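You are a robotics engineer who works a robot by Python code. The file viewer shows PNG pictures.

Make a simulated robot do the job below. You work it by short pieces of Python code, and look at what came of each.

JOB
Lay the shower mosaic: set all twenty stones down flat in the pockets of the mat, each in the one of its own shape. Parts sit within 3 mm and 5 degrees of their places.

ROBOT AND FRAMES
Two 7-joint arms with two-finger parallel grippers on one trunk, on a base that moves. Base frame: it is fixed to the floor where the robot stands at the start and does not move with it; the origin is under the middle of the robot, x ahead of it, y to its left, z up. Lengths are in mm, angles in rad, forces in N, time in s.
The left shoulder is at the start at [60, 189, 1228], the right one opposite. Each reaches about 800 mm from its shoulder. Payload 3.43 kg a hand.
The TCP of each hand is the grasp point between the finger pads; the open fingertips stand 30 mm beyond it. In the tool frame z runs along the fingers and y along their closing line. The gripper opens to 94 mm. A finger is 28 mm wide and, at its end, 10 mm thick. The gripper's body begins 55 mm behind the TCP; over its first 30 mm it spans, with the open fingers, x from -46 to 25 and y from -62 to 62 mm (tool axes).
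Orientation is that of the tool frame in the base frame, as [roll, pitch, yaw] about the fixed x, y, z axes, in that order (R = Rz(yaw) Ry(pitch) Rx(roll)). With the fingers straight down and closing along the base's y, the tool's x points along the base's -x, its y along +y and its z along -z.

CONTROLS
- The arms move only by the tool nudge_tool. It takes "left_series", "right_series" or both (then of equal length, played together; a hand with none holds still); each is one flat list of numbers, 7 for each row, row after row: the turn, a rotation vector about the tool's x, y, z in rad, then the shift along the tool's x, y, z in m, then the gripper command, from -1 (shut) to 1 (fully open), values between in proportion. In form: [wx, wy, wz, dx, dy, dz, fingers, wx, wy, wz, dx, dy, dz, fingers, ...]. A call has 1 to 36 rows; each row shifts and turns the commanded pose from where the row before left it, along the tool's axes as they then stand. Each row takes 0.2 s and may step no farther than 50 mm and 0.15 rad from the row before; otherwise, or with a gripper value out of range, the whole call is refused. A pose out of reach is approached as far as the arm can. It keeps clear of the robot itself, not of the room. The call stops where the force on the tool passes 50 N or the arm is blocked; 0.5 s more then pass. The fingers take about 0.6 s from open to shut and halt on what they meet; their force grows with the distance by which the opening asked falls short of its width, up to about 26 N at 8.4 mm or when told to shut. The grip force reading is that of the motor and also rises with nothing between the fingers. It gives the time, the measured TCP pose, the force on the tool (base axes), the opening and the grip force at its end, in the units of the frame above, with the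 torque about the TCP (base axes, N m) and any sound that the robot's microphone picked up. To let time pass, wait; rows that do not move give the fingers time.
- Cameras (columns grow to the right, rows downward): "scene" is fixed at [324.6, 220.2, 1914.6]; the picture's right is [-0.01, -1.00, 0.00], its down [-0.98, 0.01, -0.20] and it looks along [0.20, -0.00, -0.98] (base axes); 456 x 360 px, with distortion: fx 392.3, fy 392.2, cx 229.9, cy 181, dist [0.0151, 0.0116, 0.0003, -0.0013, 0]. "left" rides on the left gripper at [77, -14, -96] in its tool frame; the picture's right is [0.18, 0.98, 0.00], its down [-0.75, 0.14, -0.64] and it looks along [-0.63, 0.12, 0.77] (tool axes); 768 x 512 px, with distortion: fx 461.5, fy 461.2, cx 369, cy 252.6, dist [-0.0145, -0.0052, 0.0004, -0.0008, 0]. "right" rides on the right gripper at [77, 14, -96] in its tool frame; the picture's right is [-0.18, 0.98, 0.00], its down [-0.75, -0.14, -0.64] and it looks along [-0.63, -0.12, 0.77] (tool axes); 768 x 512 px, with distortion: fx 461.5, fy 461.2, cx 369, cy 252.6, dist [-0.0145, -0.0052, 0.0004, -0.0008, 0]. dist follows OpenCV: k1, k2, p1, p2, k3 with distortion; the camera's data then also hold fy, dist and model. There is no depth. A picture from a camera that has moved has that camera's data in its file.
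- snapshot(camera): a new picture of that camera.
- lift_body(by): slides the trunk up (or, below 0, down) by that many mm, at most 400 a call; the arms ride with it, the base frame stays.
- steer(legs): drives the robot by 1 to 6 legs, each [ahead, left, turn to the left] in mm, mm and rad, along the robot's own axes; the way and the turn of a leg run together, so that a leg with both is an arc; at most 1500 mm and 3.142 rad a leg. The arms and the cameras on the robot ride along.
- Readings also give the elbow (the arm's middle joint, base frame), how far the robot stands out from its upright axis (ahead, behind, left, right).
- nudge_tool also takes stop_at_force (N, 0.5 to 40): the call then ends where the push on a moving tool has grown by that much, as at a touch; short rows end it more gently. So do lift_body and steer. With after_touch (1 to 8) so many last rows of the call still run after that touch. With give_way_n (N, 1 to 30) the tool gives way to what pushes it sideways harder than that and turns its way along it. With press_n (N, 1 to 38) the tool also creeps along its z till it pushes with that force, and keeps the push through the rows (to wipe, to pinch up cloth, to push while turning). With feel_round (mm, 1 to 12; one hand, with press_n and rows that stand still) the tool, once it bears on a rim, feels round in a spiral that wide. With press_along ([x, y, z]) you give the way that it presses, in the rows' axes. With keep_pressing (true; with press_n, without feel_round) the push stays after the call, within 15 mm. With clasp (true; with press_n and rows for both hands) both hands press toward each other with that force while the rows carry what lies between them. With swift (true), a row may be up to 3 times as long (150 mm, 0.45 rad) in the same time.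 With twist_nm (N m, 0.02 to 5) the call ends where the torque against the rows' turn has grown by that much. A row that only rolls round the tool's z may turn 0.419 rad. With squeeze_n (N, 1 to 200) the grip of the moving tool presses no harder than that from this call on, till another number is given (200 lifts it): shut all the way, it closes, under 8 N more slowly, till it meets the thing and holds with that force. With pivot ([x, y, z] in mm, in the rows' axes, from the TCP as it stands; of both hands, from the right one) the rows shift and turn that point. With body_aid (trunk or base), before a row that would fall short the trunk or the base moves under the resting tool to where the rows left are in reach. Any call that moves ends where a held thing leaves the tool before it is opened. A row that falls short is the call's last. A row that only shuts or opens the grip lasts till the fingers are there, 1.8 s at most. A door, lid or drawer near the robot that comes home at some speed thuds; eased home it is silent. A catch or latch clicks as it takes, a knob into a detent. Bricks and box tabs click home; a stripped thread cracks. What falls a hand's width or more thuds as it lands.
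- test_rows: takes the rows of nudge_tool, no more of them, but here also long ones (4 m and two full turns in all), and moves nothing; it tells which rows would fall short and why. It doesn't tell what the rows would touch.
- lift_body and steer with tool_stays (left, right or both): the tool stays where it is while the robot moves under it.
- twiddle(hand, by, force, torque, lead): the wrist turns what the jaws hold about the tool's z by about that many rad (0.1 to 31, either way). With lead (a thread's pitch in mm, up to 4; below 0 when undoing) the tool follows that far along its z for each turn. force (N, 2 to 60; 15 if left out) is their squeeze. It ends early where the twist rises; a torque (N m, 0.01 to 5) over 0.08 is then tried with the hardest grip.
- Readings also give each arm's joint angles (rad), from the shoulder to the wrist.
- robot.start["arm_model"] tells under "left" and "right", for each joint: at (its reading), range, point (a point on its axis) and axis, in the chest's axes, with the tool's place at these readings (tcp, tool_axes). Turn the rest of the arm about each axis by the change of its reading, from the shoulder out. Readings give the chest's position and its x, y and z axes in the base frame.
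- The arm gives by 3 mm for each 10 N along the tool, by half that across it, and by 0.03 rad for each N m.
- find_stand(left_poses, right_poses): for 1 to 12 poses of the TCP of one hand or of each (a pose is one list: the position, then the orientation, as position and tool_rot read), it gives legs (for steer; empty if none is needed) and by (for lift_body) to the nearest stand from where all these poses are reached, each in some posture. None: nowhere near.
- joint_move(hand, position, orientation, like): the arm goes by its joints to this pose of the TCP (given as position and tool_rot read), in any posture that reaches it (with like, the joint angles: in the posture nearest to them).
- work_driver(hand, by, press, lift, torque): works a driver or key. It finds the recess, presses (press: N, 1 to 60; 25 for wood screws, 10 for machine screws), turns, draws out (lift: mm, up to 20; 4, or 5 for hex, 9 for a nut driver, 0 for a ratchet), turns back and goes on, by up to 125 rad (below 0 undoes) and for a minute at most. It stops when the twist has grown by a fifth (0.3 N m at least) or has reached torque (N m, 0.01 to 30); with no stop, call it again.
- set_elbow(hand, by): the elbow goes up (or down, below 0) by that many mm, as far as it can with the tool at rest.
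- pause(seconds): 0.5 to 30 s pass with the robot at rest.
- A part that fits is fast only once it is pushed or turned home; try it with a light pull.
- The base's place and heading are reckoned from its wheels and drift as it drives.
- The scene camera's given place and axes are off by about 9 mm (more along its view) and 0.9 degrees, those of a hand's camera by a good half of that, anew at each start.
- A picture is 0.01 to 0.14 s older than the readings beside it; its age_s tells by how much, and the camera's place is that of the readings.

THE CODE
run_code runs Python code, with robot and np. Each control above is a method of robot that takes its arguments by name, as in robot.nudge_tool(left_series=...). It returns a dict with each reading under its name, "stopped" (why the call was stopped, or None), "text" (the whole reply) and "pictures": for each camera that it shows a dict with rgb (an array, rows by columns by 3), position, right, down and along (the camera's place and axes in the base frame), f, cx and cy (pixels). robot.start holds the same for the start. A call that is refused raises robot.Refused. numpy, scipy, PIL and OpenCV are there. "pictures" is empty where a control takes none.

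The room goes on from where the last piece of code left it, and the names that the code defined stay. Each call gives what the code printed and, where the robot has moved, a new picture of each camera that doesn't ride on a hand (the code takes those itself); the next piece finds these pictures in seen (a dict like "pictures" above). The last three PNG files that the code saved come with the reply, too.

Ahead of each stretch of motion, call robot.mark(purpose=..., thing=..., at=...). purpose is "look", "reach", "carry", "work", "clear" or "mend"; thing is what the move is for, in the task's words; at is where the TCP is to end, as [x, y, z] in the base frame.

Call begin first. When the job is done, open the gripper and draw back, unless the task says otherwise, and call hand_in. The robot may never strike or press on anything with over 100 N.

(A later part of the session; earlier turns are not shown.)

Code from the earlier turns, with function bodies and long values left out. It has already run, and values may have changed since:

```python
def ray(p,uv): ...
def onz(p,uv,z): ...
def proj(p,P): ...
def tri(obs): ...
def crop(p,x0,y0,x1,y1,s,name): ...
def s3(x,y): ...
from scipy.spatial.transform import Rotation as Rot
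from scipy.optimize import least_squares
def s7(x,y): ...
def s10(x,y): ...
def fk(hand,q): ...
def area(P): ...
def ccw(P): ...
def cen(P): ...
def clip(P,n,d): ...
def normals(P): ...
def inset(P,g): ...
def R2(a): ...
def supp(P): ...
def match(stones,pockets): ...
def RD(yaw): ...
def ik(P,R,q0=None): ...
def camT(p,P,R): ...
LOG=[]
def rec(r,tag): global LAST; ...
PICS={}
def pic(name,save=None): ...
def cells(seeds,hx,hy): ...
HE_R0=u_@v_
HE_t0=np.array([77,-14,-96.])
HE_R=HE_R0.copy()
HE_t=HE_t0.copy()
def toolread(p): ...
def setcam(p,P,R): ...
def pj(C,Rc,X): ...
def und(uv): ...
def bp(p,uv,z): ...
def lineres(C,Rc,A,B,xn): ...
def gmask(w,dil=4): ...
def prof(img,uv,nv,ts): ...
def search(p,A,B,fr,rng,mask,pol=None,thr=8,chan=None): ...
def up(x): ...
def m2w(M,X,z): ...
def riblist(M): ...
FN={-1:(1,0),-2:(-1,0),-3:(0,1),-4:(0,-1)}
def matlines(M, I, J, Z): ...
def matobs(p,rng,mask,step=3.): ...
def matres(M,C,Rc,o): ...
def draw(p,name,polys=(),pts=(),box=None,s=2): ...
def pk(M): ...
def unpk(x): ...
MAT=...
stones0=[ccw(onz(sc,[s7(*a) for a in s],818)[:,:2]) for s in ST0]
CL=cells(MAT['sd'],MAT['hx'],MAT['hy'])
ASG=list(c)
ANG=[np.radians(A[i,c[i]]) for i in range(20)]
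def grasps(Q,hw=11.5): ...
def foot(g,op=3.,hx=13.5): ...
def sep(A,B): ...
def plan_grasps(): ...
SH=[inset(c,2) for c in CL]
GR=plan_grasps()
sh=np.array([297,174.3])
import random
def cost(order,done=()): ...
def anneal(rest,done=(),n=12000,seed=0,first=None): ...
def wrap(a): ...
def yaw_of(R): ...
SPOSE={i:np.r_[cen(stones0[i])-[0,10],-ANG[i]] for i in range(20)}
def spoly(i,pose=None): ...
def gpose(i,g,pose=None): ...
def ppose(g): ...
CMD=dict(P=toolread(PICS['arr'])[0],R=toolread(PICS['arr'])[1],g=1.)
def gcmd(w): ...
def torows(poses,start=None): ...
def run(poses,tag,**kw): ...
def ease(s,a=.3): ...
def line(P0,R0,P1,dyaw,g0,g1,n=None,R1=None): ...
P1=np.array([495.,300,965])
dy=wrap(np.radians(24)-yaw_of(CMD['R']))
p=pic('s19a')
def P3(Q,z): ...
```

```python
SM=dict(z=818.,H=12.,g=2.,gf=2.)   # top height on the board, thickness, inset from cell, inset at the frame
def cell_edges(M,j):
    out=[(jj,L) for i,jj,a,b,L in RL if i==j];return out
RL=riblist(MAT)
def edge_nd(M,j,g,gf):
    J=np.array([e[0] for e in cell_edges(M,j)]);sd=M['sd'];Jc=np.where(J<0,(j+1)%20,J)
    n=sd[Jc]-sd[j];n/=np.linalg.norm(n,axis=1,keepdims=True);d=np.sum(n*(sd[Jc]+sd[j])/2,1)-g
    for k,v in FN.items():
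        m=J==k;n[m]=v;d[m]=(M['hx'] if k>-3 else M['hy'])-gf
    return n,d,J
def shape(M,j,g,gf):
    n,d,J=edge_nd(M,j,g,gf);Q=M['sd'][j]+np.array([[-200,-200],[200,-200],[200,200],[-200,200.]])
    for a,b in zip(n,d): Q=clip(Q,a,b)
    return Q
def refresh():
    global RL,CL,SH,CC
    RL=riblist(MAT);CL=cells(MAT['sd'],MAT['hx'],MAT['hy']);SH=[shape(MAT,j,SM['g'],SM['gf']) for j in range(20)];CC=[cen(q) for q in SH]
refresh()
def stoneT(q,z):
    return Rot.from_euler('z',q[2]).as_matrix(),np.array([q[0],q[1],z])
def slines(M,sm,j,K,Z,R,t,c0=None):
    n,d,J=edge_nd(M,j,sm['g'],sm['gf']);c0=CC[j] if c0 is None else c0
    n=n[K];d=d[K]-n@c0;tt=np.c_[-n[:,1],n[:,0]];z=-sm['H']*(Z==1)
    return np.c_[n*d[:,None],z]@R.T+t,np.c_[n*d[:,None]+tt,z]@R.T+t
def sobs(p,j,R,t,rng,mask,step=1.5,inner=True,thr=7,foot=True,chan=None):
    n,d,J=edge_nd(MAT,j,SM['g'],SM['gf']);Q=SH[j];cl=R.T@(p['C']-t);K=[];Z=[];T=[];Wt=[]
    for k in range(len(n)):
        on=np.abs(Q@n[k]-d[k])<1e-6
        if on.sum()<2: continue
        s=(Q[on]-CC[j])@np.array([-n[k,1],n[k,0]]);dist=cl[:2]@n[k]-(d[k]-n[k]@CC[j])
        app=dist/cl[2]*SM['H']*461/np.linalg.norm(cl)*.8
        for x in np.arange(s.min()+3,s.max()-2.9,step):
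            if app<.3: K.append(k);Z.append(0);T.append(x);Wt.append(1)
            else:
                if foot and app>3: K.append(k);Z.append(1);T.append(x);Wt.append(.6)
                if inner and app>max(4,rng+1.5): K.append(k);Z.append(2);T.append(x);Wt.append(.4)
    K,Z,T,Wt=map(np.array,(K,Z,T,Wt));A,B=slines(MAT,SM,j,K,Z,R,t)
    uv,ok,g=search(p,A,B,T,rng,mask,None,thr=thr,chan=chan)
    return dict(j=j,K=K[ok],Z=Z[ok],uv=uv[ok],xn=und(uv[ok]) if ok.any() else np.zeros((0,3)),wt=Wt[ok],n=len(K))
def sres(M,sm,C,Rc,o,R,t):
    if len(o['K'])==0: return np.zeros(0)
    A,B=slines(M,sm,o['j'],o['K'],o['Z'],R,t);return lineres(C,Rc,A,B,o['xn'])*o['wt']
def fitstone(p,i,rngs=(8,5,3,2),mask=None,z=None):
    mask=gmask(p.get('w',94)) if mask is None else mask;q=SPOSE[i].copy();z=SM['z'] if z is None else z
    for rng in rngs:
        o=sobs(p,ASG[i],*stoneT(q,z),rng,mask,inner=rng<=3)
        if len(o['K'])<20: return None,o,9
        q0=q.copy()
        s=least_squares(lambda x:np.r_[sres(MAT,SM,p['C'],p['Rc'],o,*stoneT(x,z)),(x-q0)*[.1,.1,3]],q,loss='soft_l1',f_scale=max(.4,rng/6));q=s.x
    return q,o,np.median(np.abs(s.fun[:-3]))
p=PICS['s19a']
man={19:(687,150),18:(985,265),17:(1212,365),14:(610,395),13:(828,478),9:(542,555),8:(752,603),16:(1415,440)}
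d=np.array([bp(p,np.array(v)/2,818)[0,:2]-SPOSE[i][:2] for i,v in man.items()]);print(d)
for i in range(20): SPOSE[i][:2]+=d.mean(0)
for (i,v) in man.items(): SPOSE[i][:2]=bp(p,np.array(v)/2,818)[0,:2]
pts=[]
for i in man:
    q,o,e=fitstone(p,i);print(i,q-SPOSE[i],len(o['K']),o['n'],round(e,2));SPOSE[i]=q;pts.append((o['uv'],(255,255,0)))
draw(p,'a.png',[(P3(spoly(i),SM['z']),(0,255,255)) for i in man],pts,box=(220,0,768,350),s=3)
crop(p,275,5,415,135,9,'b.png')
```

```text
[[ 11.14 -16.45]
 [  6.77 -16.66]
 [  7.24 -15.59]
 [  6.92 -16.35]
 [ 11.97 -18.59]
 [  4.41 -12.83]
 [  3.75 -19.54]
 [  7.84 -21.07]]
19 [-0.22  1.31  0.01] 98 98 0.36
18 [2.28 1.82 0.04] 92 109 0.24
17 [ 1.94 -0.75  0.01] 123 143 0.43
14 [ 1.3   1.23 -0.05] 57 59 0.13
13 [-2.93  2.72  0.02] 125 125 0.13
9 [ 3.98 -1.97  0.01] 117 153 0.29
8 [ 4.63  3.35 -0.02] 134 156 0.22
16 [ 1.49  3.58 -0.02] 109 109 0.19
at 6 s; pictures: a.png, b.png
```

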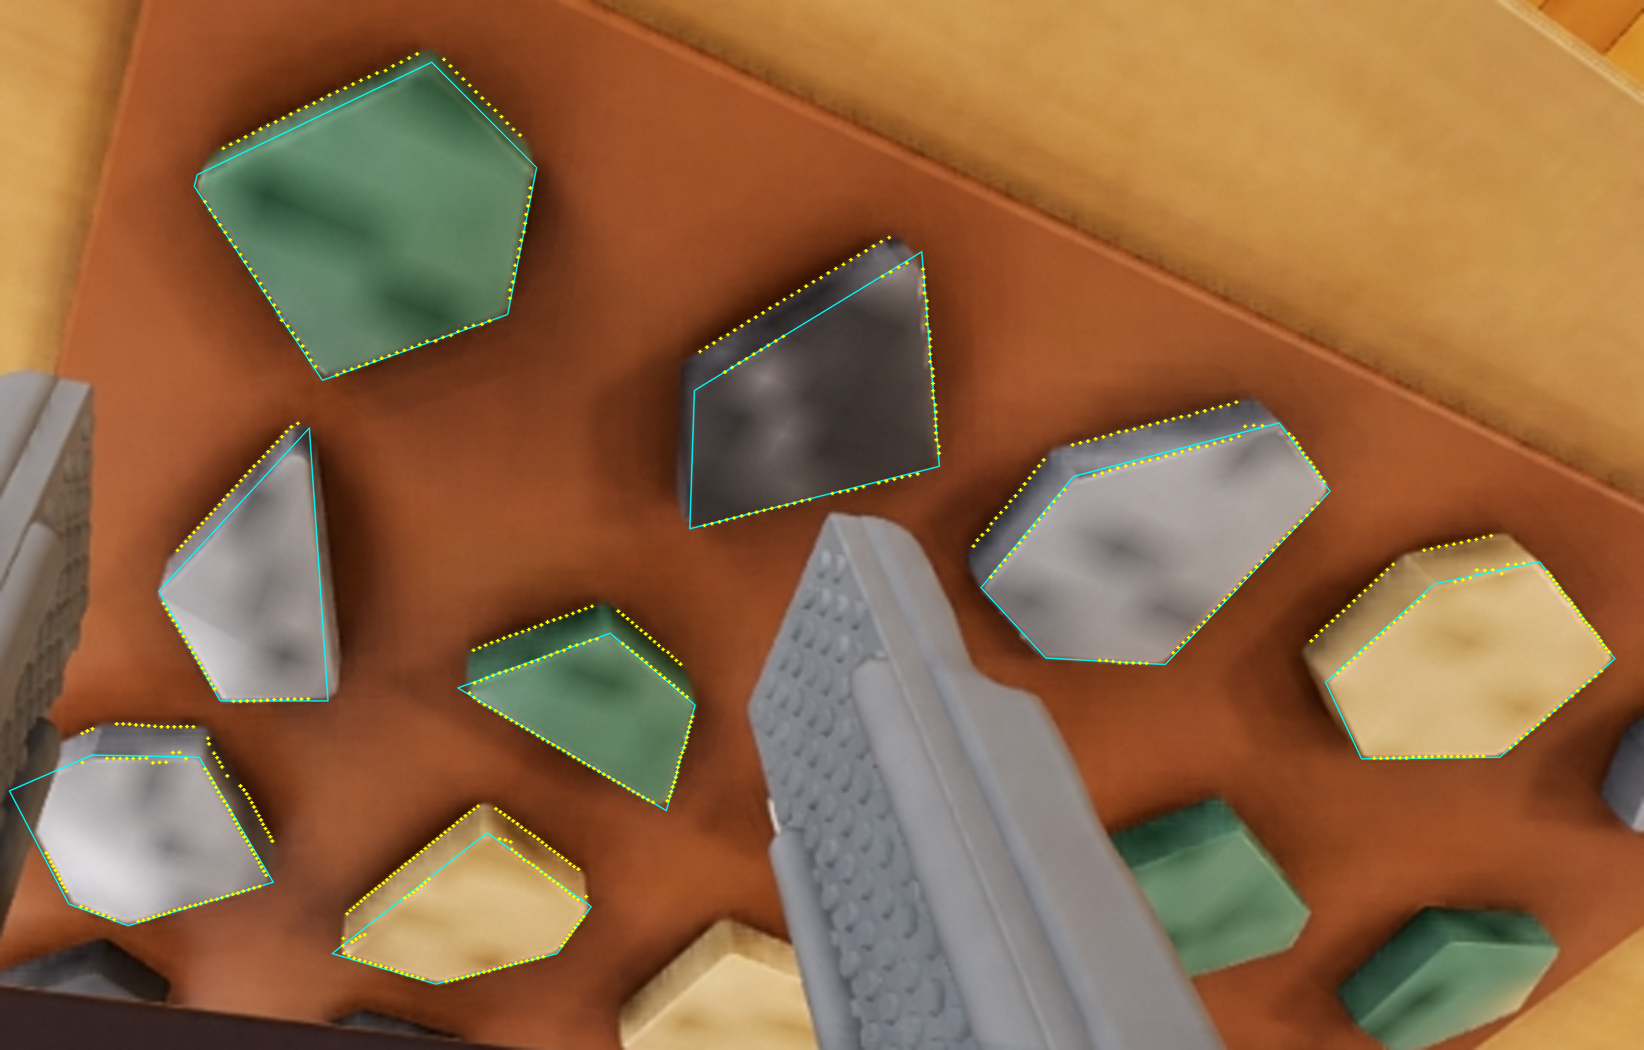

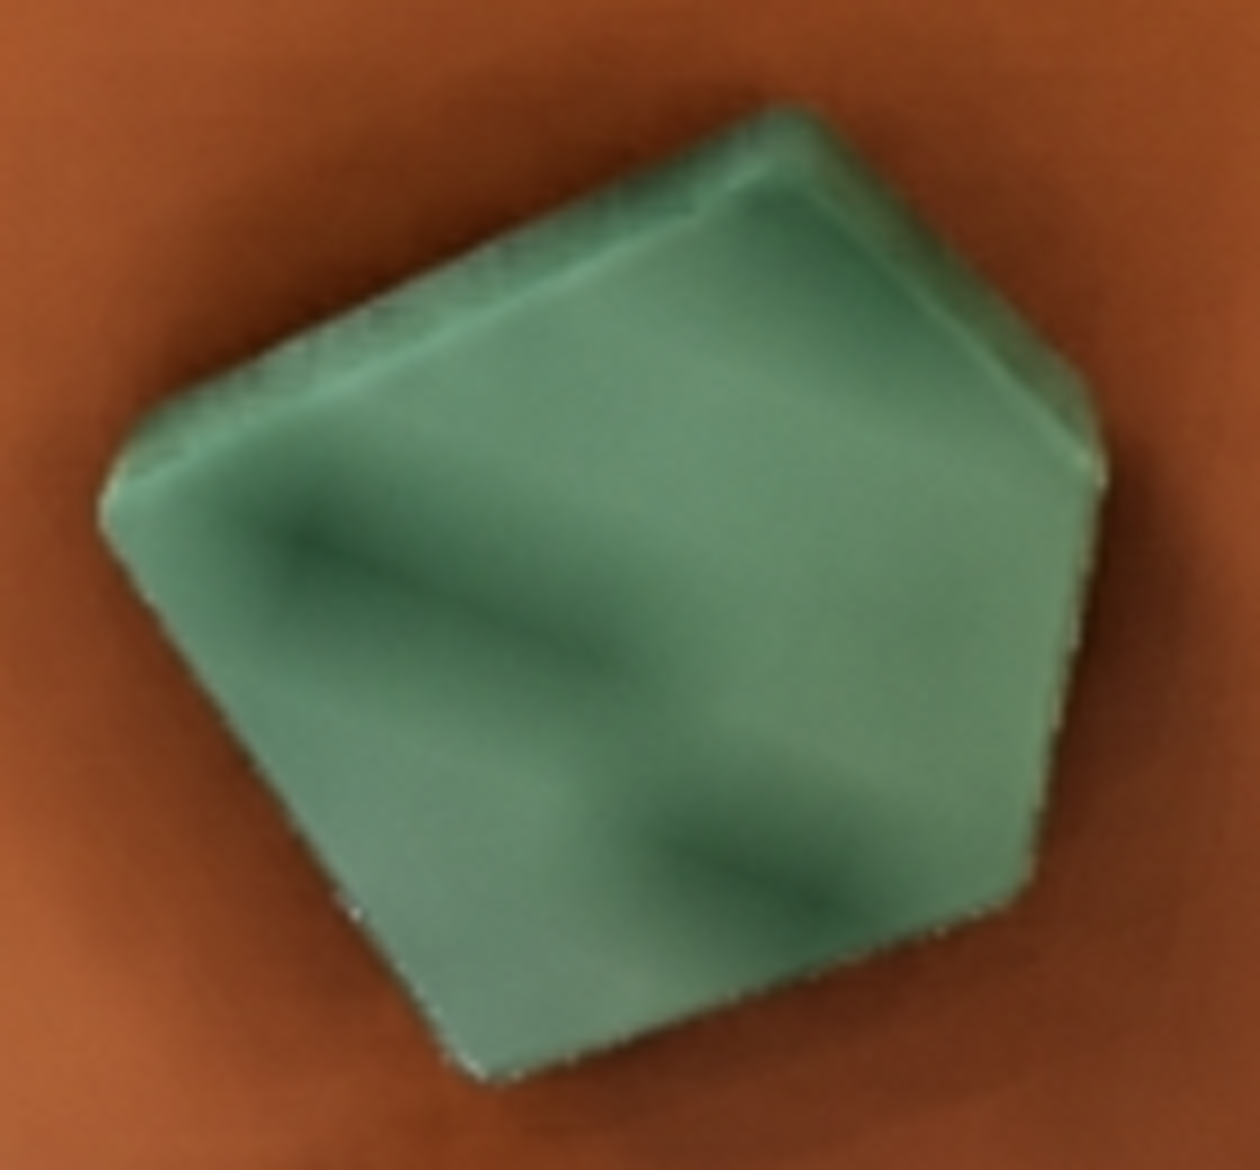

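```python
from scipy.sparse import lil_matrix
FT=dict(hw=12.5,z=30.)
def tipobs(p,rng=3):
    # end edges of the two pads (lines along tool x), and their near side edges
    q=dict(rgb=p['rgb'],C=HE_t,Rc=HE_R);w=p['w'];out=[]
    for s in(-1,1):
        A=np.tile([0,s*w/2,FT['z']],(17,1));B=A+[1,0,0]
        uv,ok,g=search(q,A,B,np.linspace(-8,10,17),rng,np.zeros((512,768),np.uint8),None,thr=8);out.append(uv[ok])
    return out
def BA(names,free_mat=True,verbose=True,corners=()):
    global HE_t,HE_R,MAT
    st=sorted({o['si'] for n in names for o in PICS[n].get('so',[]) if o.get('si') is not None})
    x=[np.r_[HE_t-HE_t0,100*Rot.from_matrix(HE_R0.T@HE_R).as_rotvec()],pk(MAT),[SM['z'],SM['H'],SM['g'],SM['gf']],[FT['hw']]]
    o_s=60;x+=[SPOSE[i]*[1,1,30] for i in st];o_p=o_s+3*len(st)
    rd={n:PICS[n].get('prior') or toolread(PICS[n]) for n in names}
    for n in names:
        p=PICS[n];x.append(np.r_[p['TP']-rd[n][0],100*Rot.from_matrix(p['TR']@rd[n][1].T).as_rotvec()])
    x=np.concatenate(x);x0=x.copy()
    def un(x):
        return HE_t0+x[:3],HE_R0@Rot.from_rotvec(x[3:6]/100).as_matrix(),unpk(x[6:55]),dict(z=x[55],H=x[56],g=x[57],gf=x[58])
    def pose(x,k):
        d=x[o_p+6*k:o_p+6*k+6];P,R=rd[names[k]];return P+d[:3],Rot.from_rotvec(d[3:]/100).as_matrix()@R,d
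    def rob(r,s=.5): return np.sign(r)*np.sqrt(2*s*s*(np.sqrt(1+(r/s)**2)-1))
    def blk(x,k,U):
        t,Rh,M,sm=U
        if k<0:
            cr=[(pj(t,Rh,[[sx*x[59],sy*w/2,FT['z']]])[0]-uv)/.8 for (sx,sy,w,uv) in corners]
            return np.r_[x[:3]/4,x[3:6]/.7,(x[6:55]-x0[6:55])*(.05 if free_mat else 100),(x[55:60]-x0[55:60])*[.05,.2,.3,.3,.5],(x[o_s:o_p]-x0[o_s:o_p])*.05,np.ravel(cr)]
        p=PICS[names[k]];P,R,d=pose(x,k);C=P+R@t;Rc=Rh@R.T
        out=[d/p.get('sig',np.array([.8,.8,.8,.1,.1,.12]))]
        if p.get('mo') is not None and len(p['mo']['I']): out.append(rob(matres(M,C,Rc,p['mo']),.3))
        for o in p.get('so',[]):
            a=o_s+3*st.index(o['si']);out.append(rob(sres(M,sm,C,Rc,o,*stoneT(x[a:a+3]/[1,1,30],sm['z'])))*.7)
        return np.concatenate(out)
    for it in range(5):
        U=un(x);r=[blk(x,k,U) for k in range(-1,len(names))];Hh=np.zeros((len(x),len(x)));b=np.zeros(len(x));Js=[np.zeros((len(a),len(x))) for a in r]
        for c in range(len(x)):
            y=x.copy();y[c]+=1e-4;Uy=un(y) if c<60 else U
            for k in range(-1,len(names)):
                if c>=o_p and k!=(c-o_p)//6: continue
                if o_s<=c<o_p and k>=0 and not any(o['si']==st[(c-o_s)//3] for o in PICS[names[k]].get('so',[])): continue
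                Js[k+1][:,c]=(blk(y,k,Uy)-r[k+1])/1e-4
        for Jk,rk in zip(Js,r): Hh+=Jk.T@Jk;b+=Jk.T@rk
        dx=-np.linalg.solve(Hh+1e-6*np.eye(len(x)),b);x=x+dx
        if np.abs(dx).max()<.01: break
    sg=np.sqrt(np.diag(np.linalg.inv(Hh)))
    HE_t,HE_R,MAT,sm=un(x);SM.update(sm);FT['hw']=x[59]
    for a,i in enumerate(st): SPOSE[i]=x[o_s+3*a:o_s+3*a+3]/[1,1,30]
    for k,n in enumerate(names):
        P,R,d=pose(x,k);setcam(PICS[n],P,R)
        if verbose: print(' ',n,d,'med',np.median(np.abs(r[k+1][6:])).round(2) if len(r[k+1])>6 else None,len(r[k+1]))
    refresh()
    if verbose: print('HE',x[:6],'+-',sg[:6]);print('MAT',x[6:15],'+-',sg[6:15]);print('SM',x[55:60],'+-',sg[55:60],'corner',r[0][-2*len(corners):] if corners else '')
def see_stones(p,ids,rng=2.5,mask=None):
    mask=gmask(p.get('w',94)) if mask is None else mask;p['so']=[]
    for i in ids:
        o=sobs(p,ASG[i],*stoneT(SPOSE[i],SM['z']),rng,mask,step=2.)
        if len(o['K'])>20: o['si']=i;p['so'].append(o)
def c7(x0,y0,x,y,s=7): return np.array([x0+(x+.5)/s-.5,y0+(y+.5)/s-.5])
CORN=[(1,-1,93.9,c7(140,100,576,162)),(-1,-1,93.9,c7(140,100,582,690)),(1,1,93.9,c7(470,160,364,110)),(-1,1,93.9,c7(470,160,155,550))]
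ps=PICS['start'];ps['w']=93.9;ps['sig']=np.array([5,5,1,.1,.1,1.]);setcam(ps,*toolread(ps))
keep={i:SPOSE[i].copy() for i in SPOSE}
man0={18:(282,222),17:(374,218),13:(290,291),12:(377,288),11:(470,287),16:(478,213),15:(595,206)}
for i,v in man0.items(): print(i,bp(ps,v,818)[0,:2]-SPOSE[i][:2])
crop(PICS['s19a'],200,110,280,230,9,'a.png');crop(PICS['s19a'],455,160,535,260,10,'b.png')
```

```text
18 [-8.51  9.8 ]
17 [-10.32   5.27]
13 [-10.71  10.72]
12 [-11.23   8.66]
11 [-8.98  6.15]
16 [-10.17   3.54]
15 [-12.15   8.73]
at 6 s; pictures: a.png, b.png
```

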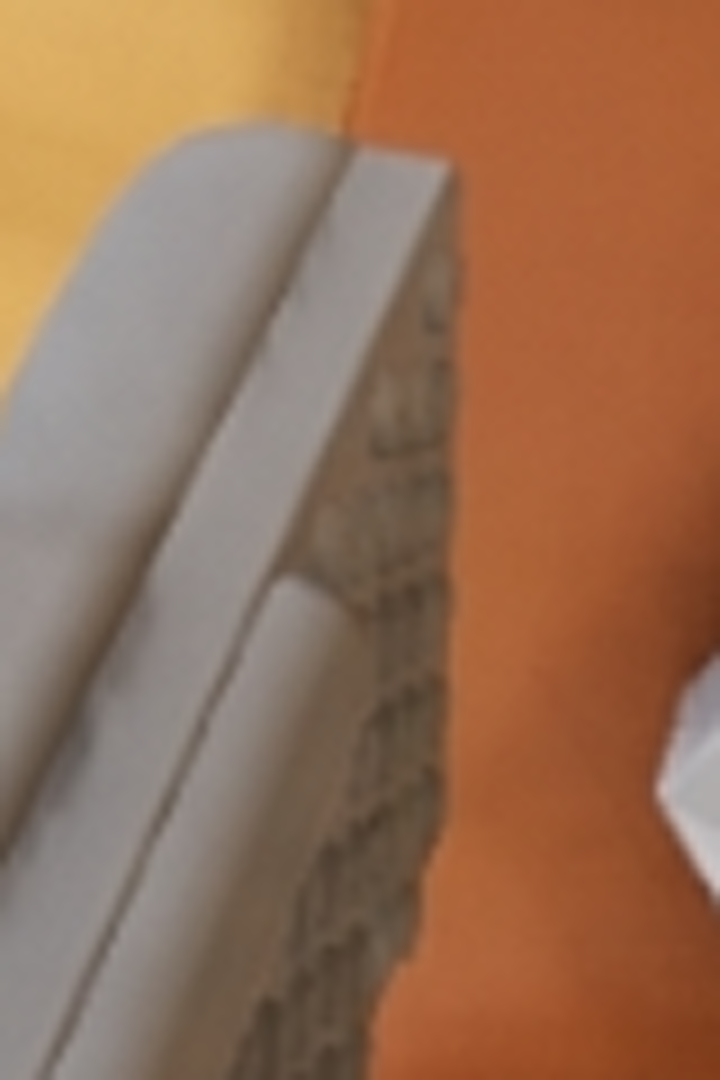

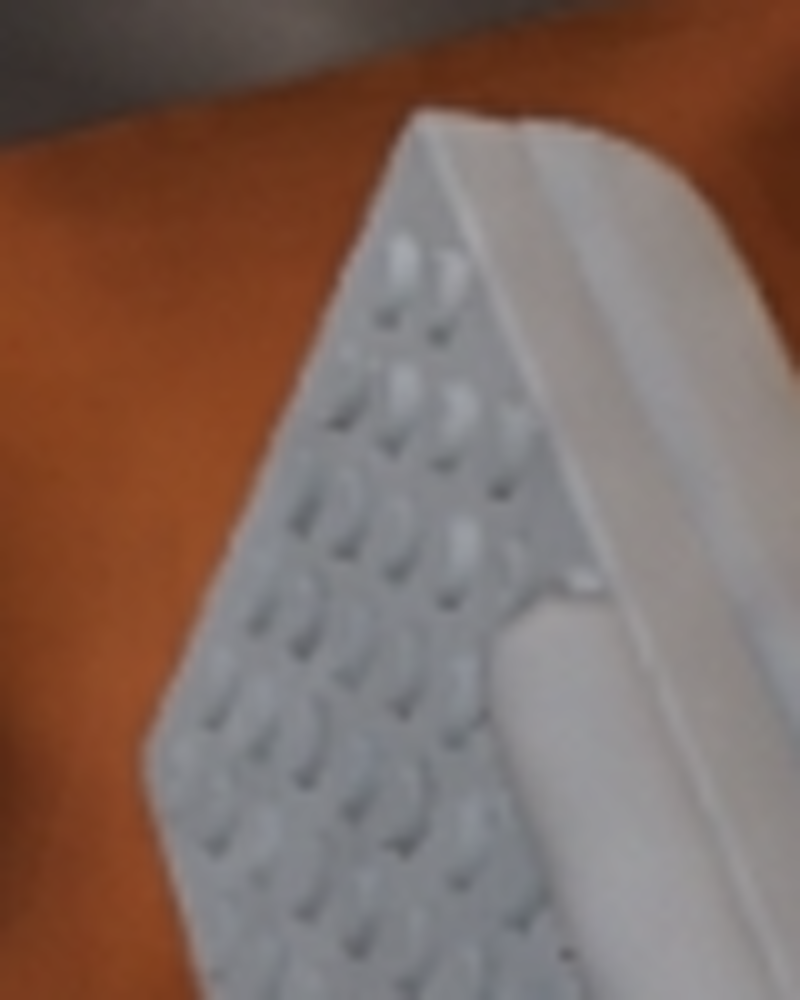

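```python
CORN+=[(1,-1,77.,c7(200,110,459,162,9)),(-1,-1,77.,c7(200,110,446,830,9)),(1,1,77.,c7(455,160,417,108,10)),(-1,1,77.,c7(455,160,140,765,10))]
P,R=toolread(ps);setcam(ps,P+[10,-7,0],R)
both=[18,17,13,16]
def fitcam(p,ids,rngs=(7,5,3,2)):
    for rng in rngs:
        see_stones(p,ids,rng);P0,R0=p['TP'],p['TR']
        def f(d):
            P=P0+d[:3];R=Rot.from_euler('z',d[3]/100).as_matrix()@R0
            return np.concatenate([sres(MAT,SM,P+R@HE_t,HE_R@R.T,o,*stoneT(SPOSE[o['si']],SM['z'])) for o in p['so']]+[d*.3])
        s=least_squares(f,np.zeros(4),loss='soft_l1',f_scale=.7);setcam(p,P0+s.x[:3],Rot.from_euler('z',s.x[3]/100).as_matrix()@R0)
    return np.median(np.abs(s.fun))
print(fitcam(ps,both),ps['TP']-P)
for i in (12,11,15):
    SPOSE[i][:2]=bp(ps,man0[i],818)[0,:2];q,o,e=fitstone(ps,i);print(i,q-SPOSE[i],e);SPOSE[i]=q
pa=PICS['s19a']
def matobs(p,rng,mask,step=3.):
    M=MAT;I=[];J=[];Z=[];T=[];Wt=[];cm=(p['C'][:2]-M['c'])@R2(M['phi']);hc=p['C'][2]-M['z']
    for i,j,a,b,L in RL:
        if L<8: continue
        n=np.array([b[1]-a[1],a[0]-b[0]])/L;t=np.array([-n[1],n[0]]);dist=-(cm-a)@n-M['w']/2
        app=dist/hc*3.5*461/np.hypot(hc,np.linalg.norm(cm-(a+b)/2))*.85
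        if j<0: zs=[(0,.5 if app<.5 else .25),(2,.3)]
        elif app<.4: zs=[(0,1)]
        elif app<1.5: zs=[(1,.3)]
        else: zs=[(1,.4)]
        for s in np.arange(3.5,L-3.4,step):
            for z,w in zs: I.append(i);J.append(j);Z.append(z);T.append((a+(b-a)*s/L)@t);Wt.append(w)
    I,J,Z,T,Wt=map(np.array,(I,J,Z,T,Wt));A,B,n=matlines(M,I,J,Z);pol=np.c_[n@R2(M['phi']).T,np.zeros(len(n))]
    uv,ok,g=search(p,A,B,T,rng,mask,pol,thr=12)
    o=Z==2;uv[o],ok[o],_=search(p,A[o],B[o],T[o],rng,mask,None,thr=10)
    o=Z==1;uv[o],ok[o],_=search(p,A[o],B[o],T[o],rng,mask,pol[o],thr=10,chan=100*np.log(p['rgb'].astype(np.float32)+15))
    return dict(I=I[ok],J=J[ok],Z=Z[ok],uv=uv[ok],xn=und(uv[ok]) if ok.any() else np.zeros((0,3)),wt=Wt[ok])
MAT['h']=3.;MAT['w']=2.2;refresh()
pr=PICS['arr'];setcam(pr,pr['TP'],(HE_R.T@pr['Rc']).T)
for it in range(2):
    see_stones(ps,[18,17,13,16,12,11,15]);see_stones(pa,[19,18,17,14,13,9,8,16]);pr['mo']=matobs(pr,2.5,gmask(94))
    BA(['start','arr','s19a'],corners=CORN,verbose=it==1)
draw(pr,'a.png',[],[(pr['mo']['uv'],(0,255,0))],box=(180,0,500,340),s=4)
```

```text
0.1705355139317291 [ 5.91 -4.74  0.63]
12 [4.34 0.8  0.  ] 0.2061032731649604
11 [1.5  1.01 0.  ] 0.13216162859417083
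15 [ 3.49 -3.01  0.03] 0.060419286189821245
  start [ 2.45 -1.22  0.18  0.01 -0.   -1.4 ] med 0.06 578
  arr [ 0.    0.    0.    0.01 -0.    0.  ] med 0.05 946
  s19a [-0.09  0.01 -0.11 -0.02 -0.01  0.02] med 0.07 571
HE [ 1.92 -0.57 -2.82 -0.24  0.39  0.08] +- [0.43 0.51 0.37 0.27 0.3  0.25]
MAT [699.02 -15.73  16.64  91.97 125.45   4.45   2.47   9.29 812.28] +- [2.47 3.99 0.36 1.87 2.57 0.42 0.15 0.33 6.37]
SM [814.26  12.28   2.09   1.1   13.42] +- [3.68 0.37 0.5  0.5  0.11] corner [-0.11  0.17  0.36 -0.52 -0.41 -0.7  -0.01  1.38  0.09  0.28 -0.5  -0.13 -0.03 -0.03  0.64 -0.4 ]
at 6 s; pictures: a.png
```

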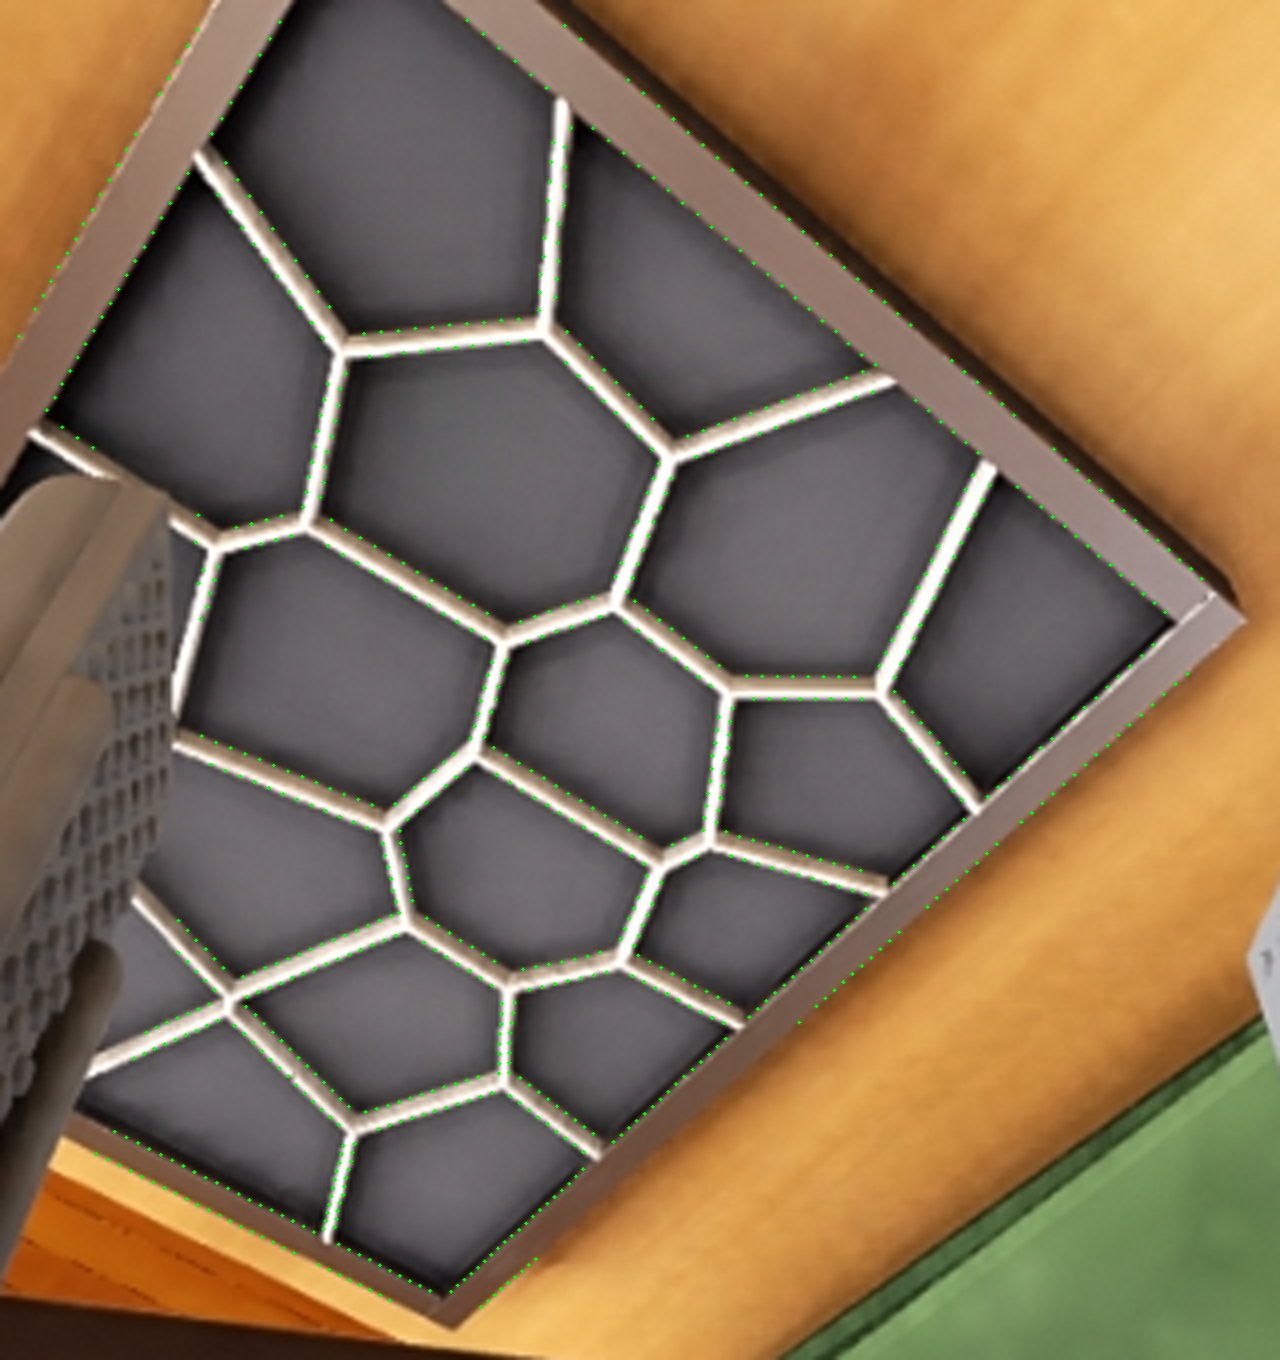

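```python
def rounded(Q,r=2.5):
    I=inset(Q,r);N=normals(Q);Z=Q.copy()
    for k in range(len(N)):
        n=N[k-1]+N[k];n/=np.linalg.norm(n)
        if N[k-1]@N[k]<.95: Z=clip(Z,n,(I@n).max()+r)
    return Z
def grasps(Q0,hw=12.):
    out=[];c0=cen(Q0);Q=rounded(Q0);N=normals(Q)
    for k in range(len(Q)):
        n=N[k];t=np.array([-n[1],n[0]]);L=(Q-c0)@np.c_[t,n];ea,eb=sorted([L[k,0],L[(k+1)%len(Q),0]])
        if eb-ea<12: continue
        k0=int(np.argmax(normals(Q0)@n))
        for s in np.arange(-14,14.1,1):
            a,b=max(ea,s-hw),min(eb,s+hw)
            if b-a<10: continue
            Z=clip(clip(L,np.array([1.,0]),s+hw),np.array([-1.,0]),-(s-hw));ym=Z[:,1].min()
            Z2=clip(Z,np.array([0,1.]),ym+.7);x0,x1=Z2[:,0].min(),Z2[:,0].max();xc=(x0+x1)/2
            mg=min(xc-a,b-xc);inp=hw-abs(xc-s)
            out.append(dict(k=k0,s=s,mg=mg,inp=inp,span=x1-x0,w=L[k,1]-ym,n=n,t=t,ctr=c0+t*s+n*(L[k,1]+ym)/2,xc=xc,score=min(mg,inp+2,9)+min(x1-x0,12)*.15-.08*abs(xc)-.03*abs(s)))
    return out
GR=plan_grasps()
print([(g['k'],g['s'],round(g['score'],1),round(g['w'],1),round(np.degrees(gpose(19,g)[1]))) for g in GR[8]])
G=max([g for g in GR[8] if abs(wrap(gpose(19,g)[1]-np.radians(24)))<.2],key=lambda g:g['score']);print(G)
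xy,ya=gpose(19,G);print(xy,np.degrees(ya))
r=run(line(CMD['P'],CMD['R'],np.r_[xy,SM['z']+55],wrap(ya-yaw_of(CMD['R'])),CMD['g'],gcmd(G['w']+14)),'hov19')
p=pic('s19b');setcam(p,*toolread(p));print(p['TP'],CMD['P'])
print(fitcam(p,[19,18,14,13]),p['TP']-CMD['P'])
draw(p,'a.png',[(P3(spoly(i),SM['z']),(0,255,255)) for i in (19,18,14,13)],[(o['uv'],(255,255,0)) for o in p['so']])
```

```text
[(0, np.float64(-11.0), np.float64(6.6), np.float64(43.8), -35), (0, np.float64(-6.0), np.float64(7.1), np.float64(44.1), -35), (1, np.float64(-1.0), np.float64(8.5), np.float64(57.7), 25), (1, np.float64(0.0), np.float64(9.3), np.float64(57.7), 25), (1, np.float64(4.0), np.float64(9.2), np.float64(57.7), 25), (3, np.float64(-9.0), np.float64(9.8), np.float64(44.6), 148), (3, np.float64(-7.0), np.float64(9.9), np.float64(44.6), 148), (3, np.float64(6.0), np.float64(7.1), np.float64(44.1), 148), (3, np.float64(12.0), np.float64(6.5), np.float64(43.7), 148), (3, np.float64(14.0), np.float64(6.3), np.float64(43.6), 148), (5, np.float64(1.0), np.float64(9.3), np.float64(52.9), -116), (5, np.float64(9.0), np.float64(6.4), np.float64(52.9), -116)]
{'k': 1, 's': np.float64(0.0), 'mg': np.float64(9.235890430499484), 'inp': np.float64(9.235890430499484), 'span': np.float64(3.321385233522804), 'w': np.float64(57.74953200534026), 'n': array([0.84, 0.54]), 't': array([-0.54,  0.84]), 'ctr': array([ 28.42, -60.17]), 'xc': np.float64(2.7641095695005165), 'score': np.float64(9.27707901946838), 'blk': frozenset({9, 3, 13, 14})}
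[508.43 289.35] 25.199831951720412
hov19 t 7.8 stop None P [508.0, 290.1, 869.9] rot [3.14, 0.002, -2.701] F [-0.2, -0.5, -0.2] w 72.1 gf 0.0
    ["left joints allow a turn about the tool's z of: [5.76, -5.934]"]
[508.39 290.77 870.37] [508.43 289.35 869.26]
0.274756163300732 [ 0.3   0.24 -1.77]
at 8 s; pictures: scene, a.png
```

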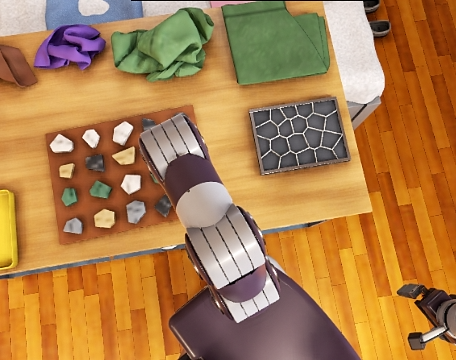

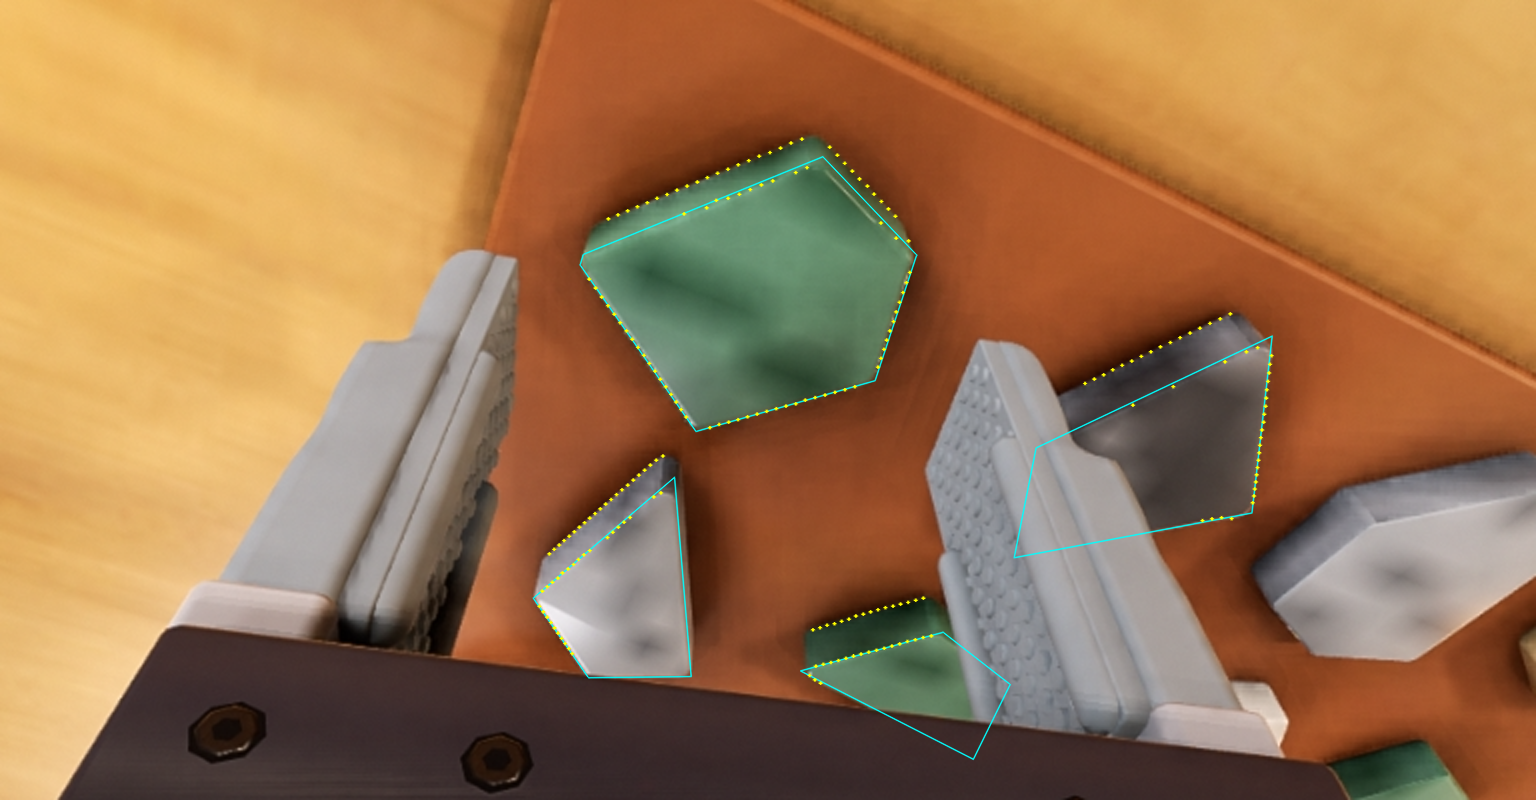

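```python
def setprior(p,cmd):
    P,R=toolread(p);p['cmd']=(cmd[0].copy(),cmd[1].copy());p['prior']=((P+cmd[0])/2,R);p['sig']=np.array([.6,.6,.6,.1,.1,.12])
setprior(PICS['s19a'],LOG[-2]['cmd']);setprior(PICS['s19b'],LOG[-1]['cmd'])
_sobs=sobs
def sobs(*a,**k):
    o=_sobs(*a,**k);o['wt']=np.where(o['Z']==2,.12,o['wt']);return o
pb=PICS['s19b']
for it in range(2):
    see_stones(ps,[18,17,13,16,12,11,15]);see_stones(pa,[19,18,17,14,13,9,8,16]);see_stones(pb,[19,18,17,14,13]);pr['mo']=matobs(pr,2.5,gmask(94))
    BA(['start','arr','s19a','s19b'],corners=CORN,verbose=it==1)
print(pb['TP'],CMD['P'],gpose(19,G),yaw_of(pb['TR']),yaw_of(CMD['R']))
for L in LOG:
    P,R,_=fk('left',L['left_joint angles']);Ax=np.array(L['chest axes']).T;print(L['tag'],Ax@P+L['chest position'],L['chest position'],L['robot x, y, heading'],L['left_position'],L.get('cmd',[0])[0])
crop(pb,280,55,470,225,7,'a.png')
```

```text
start [ 4.21 -2.68  0.13  0.   -0.01 -1.55] med 0.04 592
  arr [ 0.    0.    0.    0.01 -0.01  0.  ] med 0.05 939
  s19a [-0.08  0.12  0.09  0.01 -0.01 -0.01] med 0.05 662
  s19b [ 0.02 -0.08 -0.14 -0.03  0.    0.04] med 0.07 316
HE [ 1.96 -0.7  -2.77 -0.17  0.43  0.12] +- [0.41 0.44 0.36 0.22 0.27 0.24]
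MAT [698.5  -14.41  16.64  91.38 124.61   4.4    2.45   9.22 814.42] +- [2.   3.06 0.35 1.45 1.95 0.41 0.15 0.3  4.88]
SM [817.36  12.08   2.16   1.1   13.43] +- [1.58 0.36 0.4  0.44 0.11] corner [-0.12  0.18  0.33 -0.5  -0.39 -0.7  -0.02  1.35  0.11  0.28 -0.51 -0.11  0.   -0.03  0.64 -0.43]
[508.43 289.98 869.68] [508.43 289.35 869.26] (array([508.36, 289.51]), np.float64(0.4426386289035787)) 0.4415549472464809 0.43982003850679013
drive [ 649.02  121.83 1029.7 ] [112.6, 103.4, 1228.9] [114.6, 102.2, -0.895] [651.6, 121.9, 1027.5] 0
to19 [493.95 299.9  965.36] [114.2, 103.8, 1225.5] [114.5, 102.2, -0.895] [494.5, 299.5, 963.9] [495. 300. 965.]
hov19 [506.33 291.15 869.54] [113.0, 104.7, 1223.8] [114.5, 102.2, -0.895] [508.0, 290.1, 869.9] [508.43 289.35 869.26]
at 8 s; pictures: a.png
```

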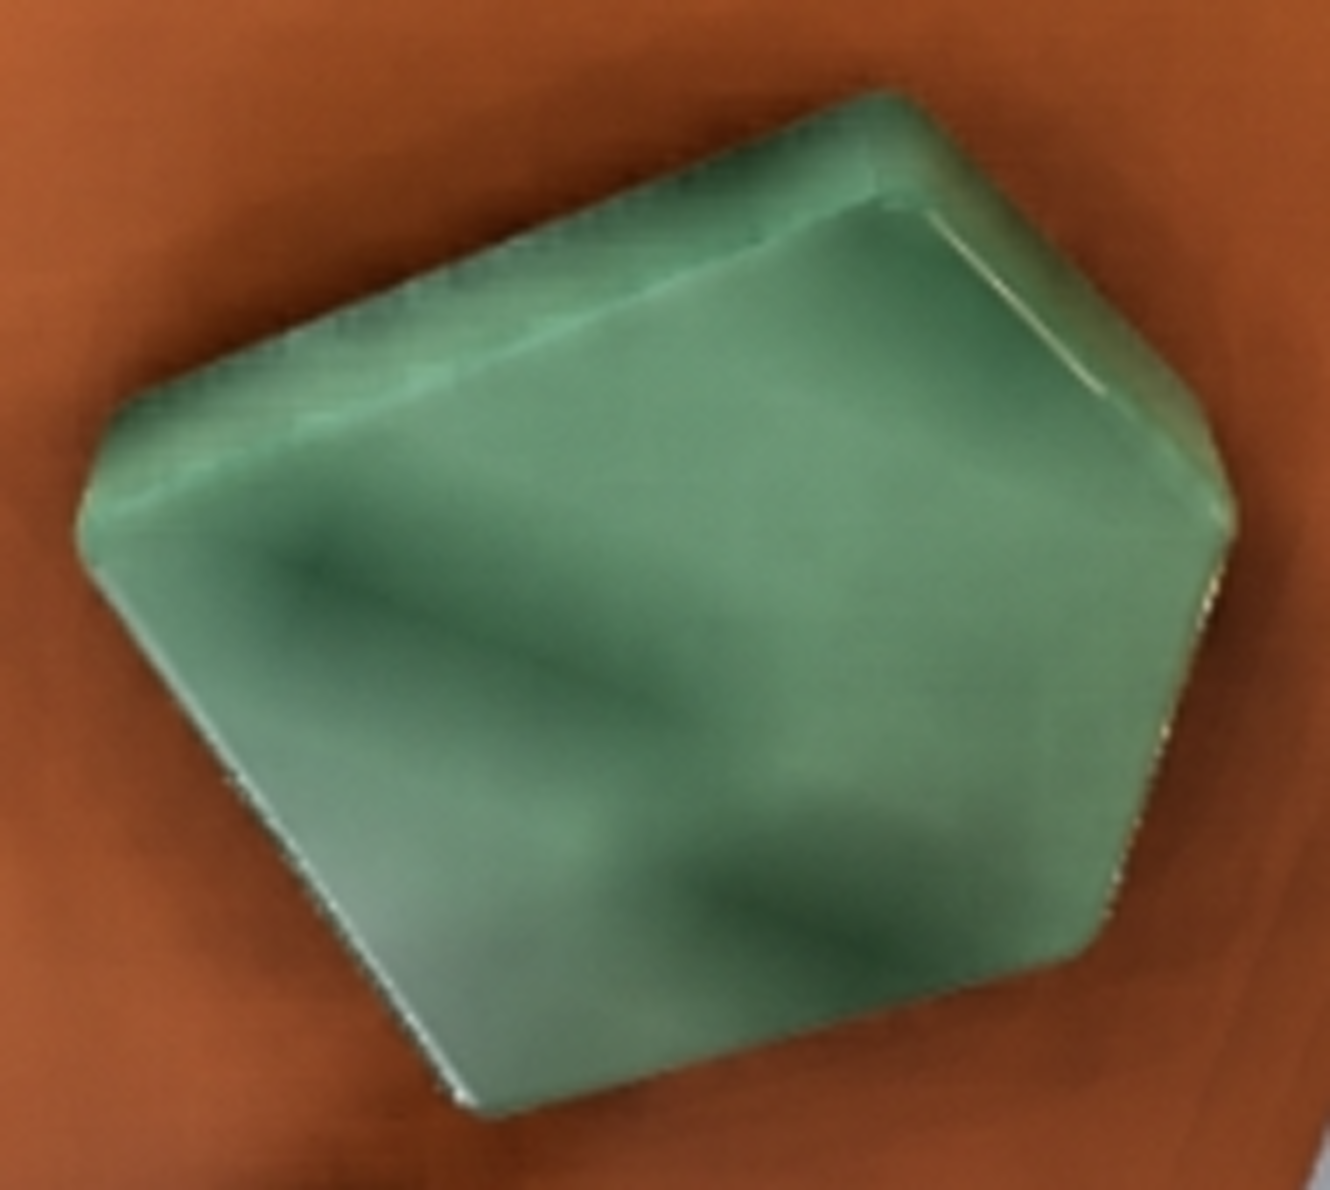

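```python
def tgt_from(p,Pw,yaw):
    # commanded pose that brings the seen tool pose to the wanted one
    dR=RD(yaw)@p['TR'].T
    return CMD['P']+(Pw-p['TP']),dR@CMD['R']
def goto(P1,R1,g1=None,n=None,P0=None,R0=None,g0=None):
    P0=CMD['P'] if P0 is None else P0;R0=CMD['R'] if R0 is None else R0;g0=CMD['g'] if g0 is None else g0
    return line(P0,R0,P1,wrap(yaw_of(R1)-yaw_of(R0)),g0,g0 if g1 is None else g1,n,R1)
xy,ya=gpose(19,G);Pg,Rg=tgt_from(pb,np.r_[xy,SM['z']+30-6.5],ya)
rows=goto(Pg,Rg,n=4)+[(Pg,Rg,CMD['g']),(Pg,Rg,-1.)]
r=run(rows,'grip19',squeeze_n=12)
p=pic('s19c');setprior(p,LOG[-1]['cmd']);setcam(p,*p['prior'])
print(fitcam(p,[18,14,13,17]),p['TP']-CMD['P'])
q,o,e=fitstone(p,19,(4,2.5,2));print(q-SPOSE[19],e)
draw(p,'a.png',[(P3(spoly(i),SM['z']),(0,255,255)) for i in (19,18,14,13)],[(o['uv'],(255,255,0))],box=(180,40,580,380),s=4)
```

```text
grip19 t 10.3 stop None P [508.6, 289.8, 839.0] rot [-3.139, -0.003, -2.699] F [-0.2, 0.1, -0.4] w 56.2 gf 10.0
    ["left joints allow a turn about the tool's z of: [5.76, -5.934]"]
0.1593957940160895 [ 0.27  0.48 -1.42]
[ 0.01 -0.13  0.  ] 0.18381238540045286
at 10 s; pictures: scene, a.png
```

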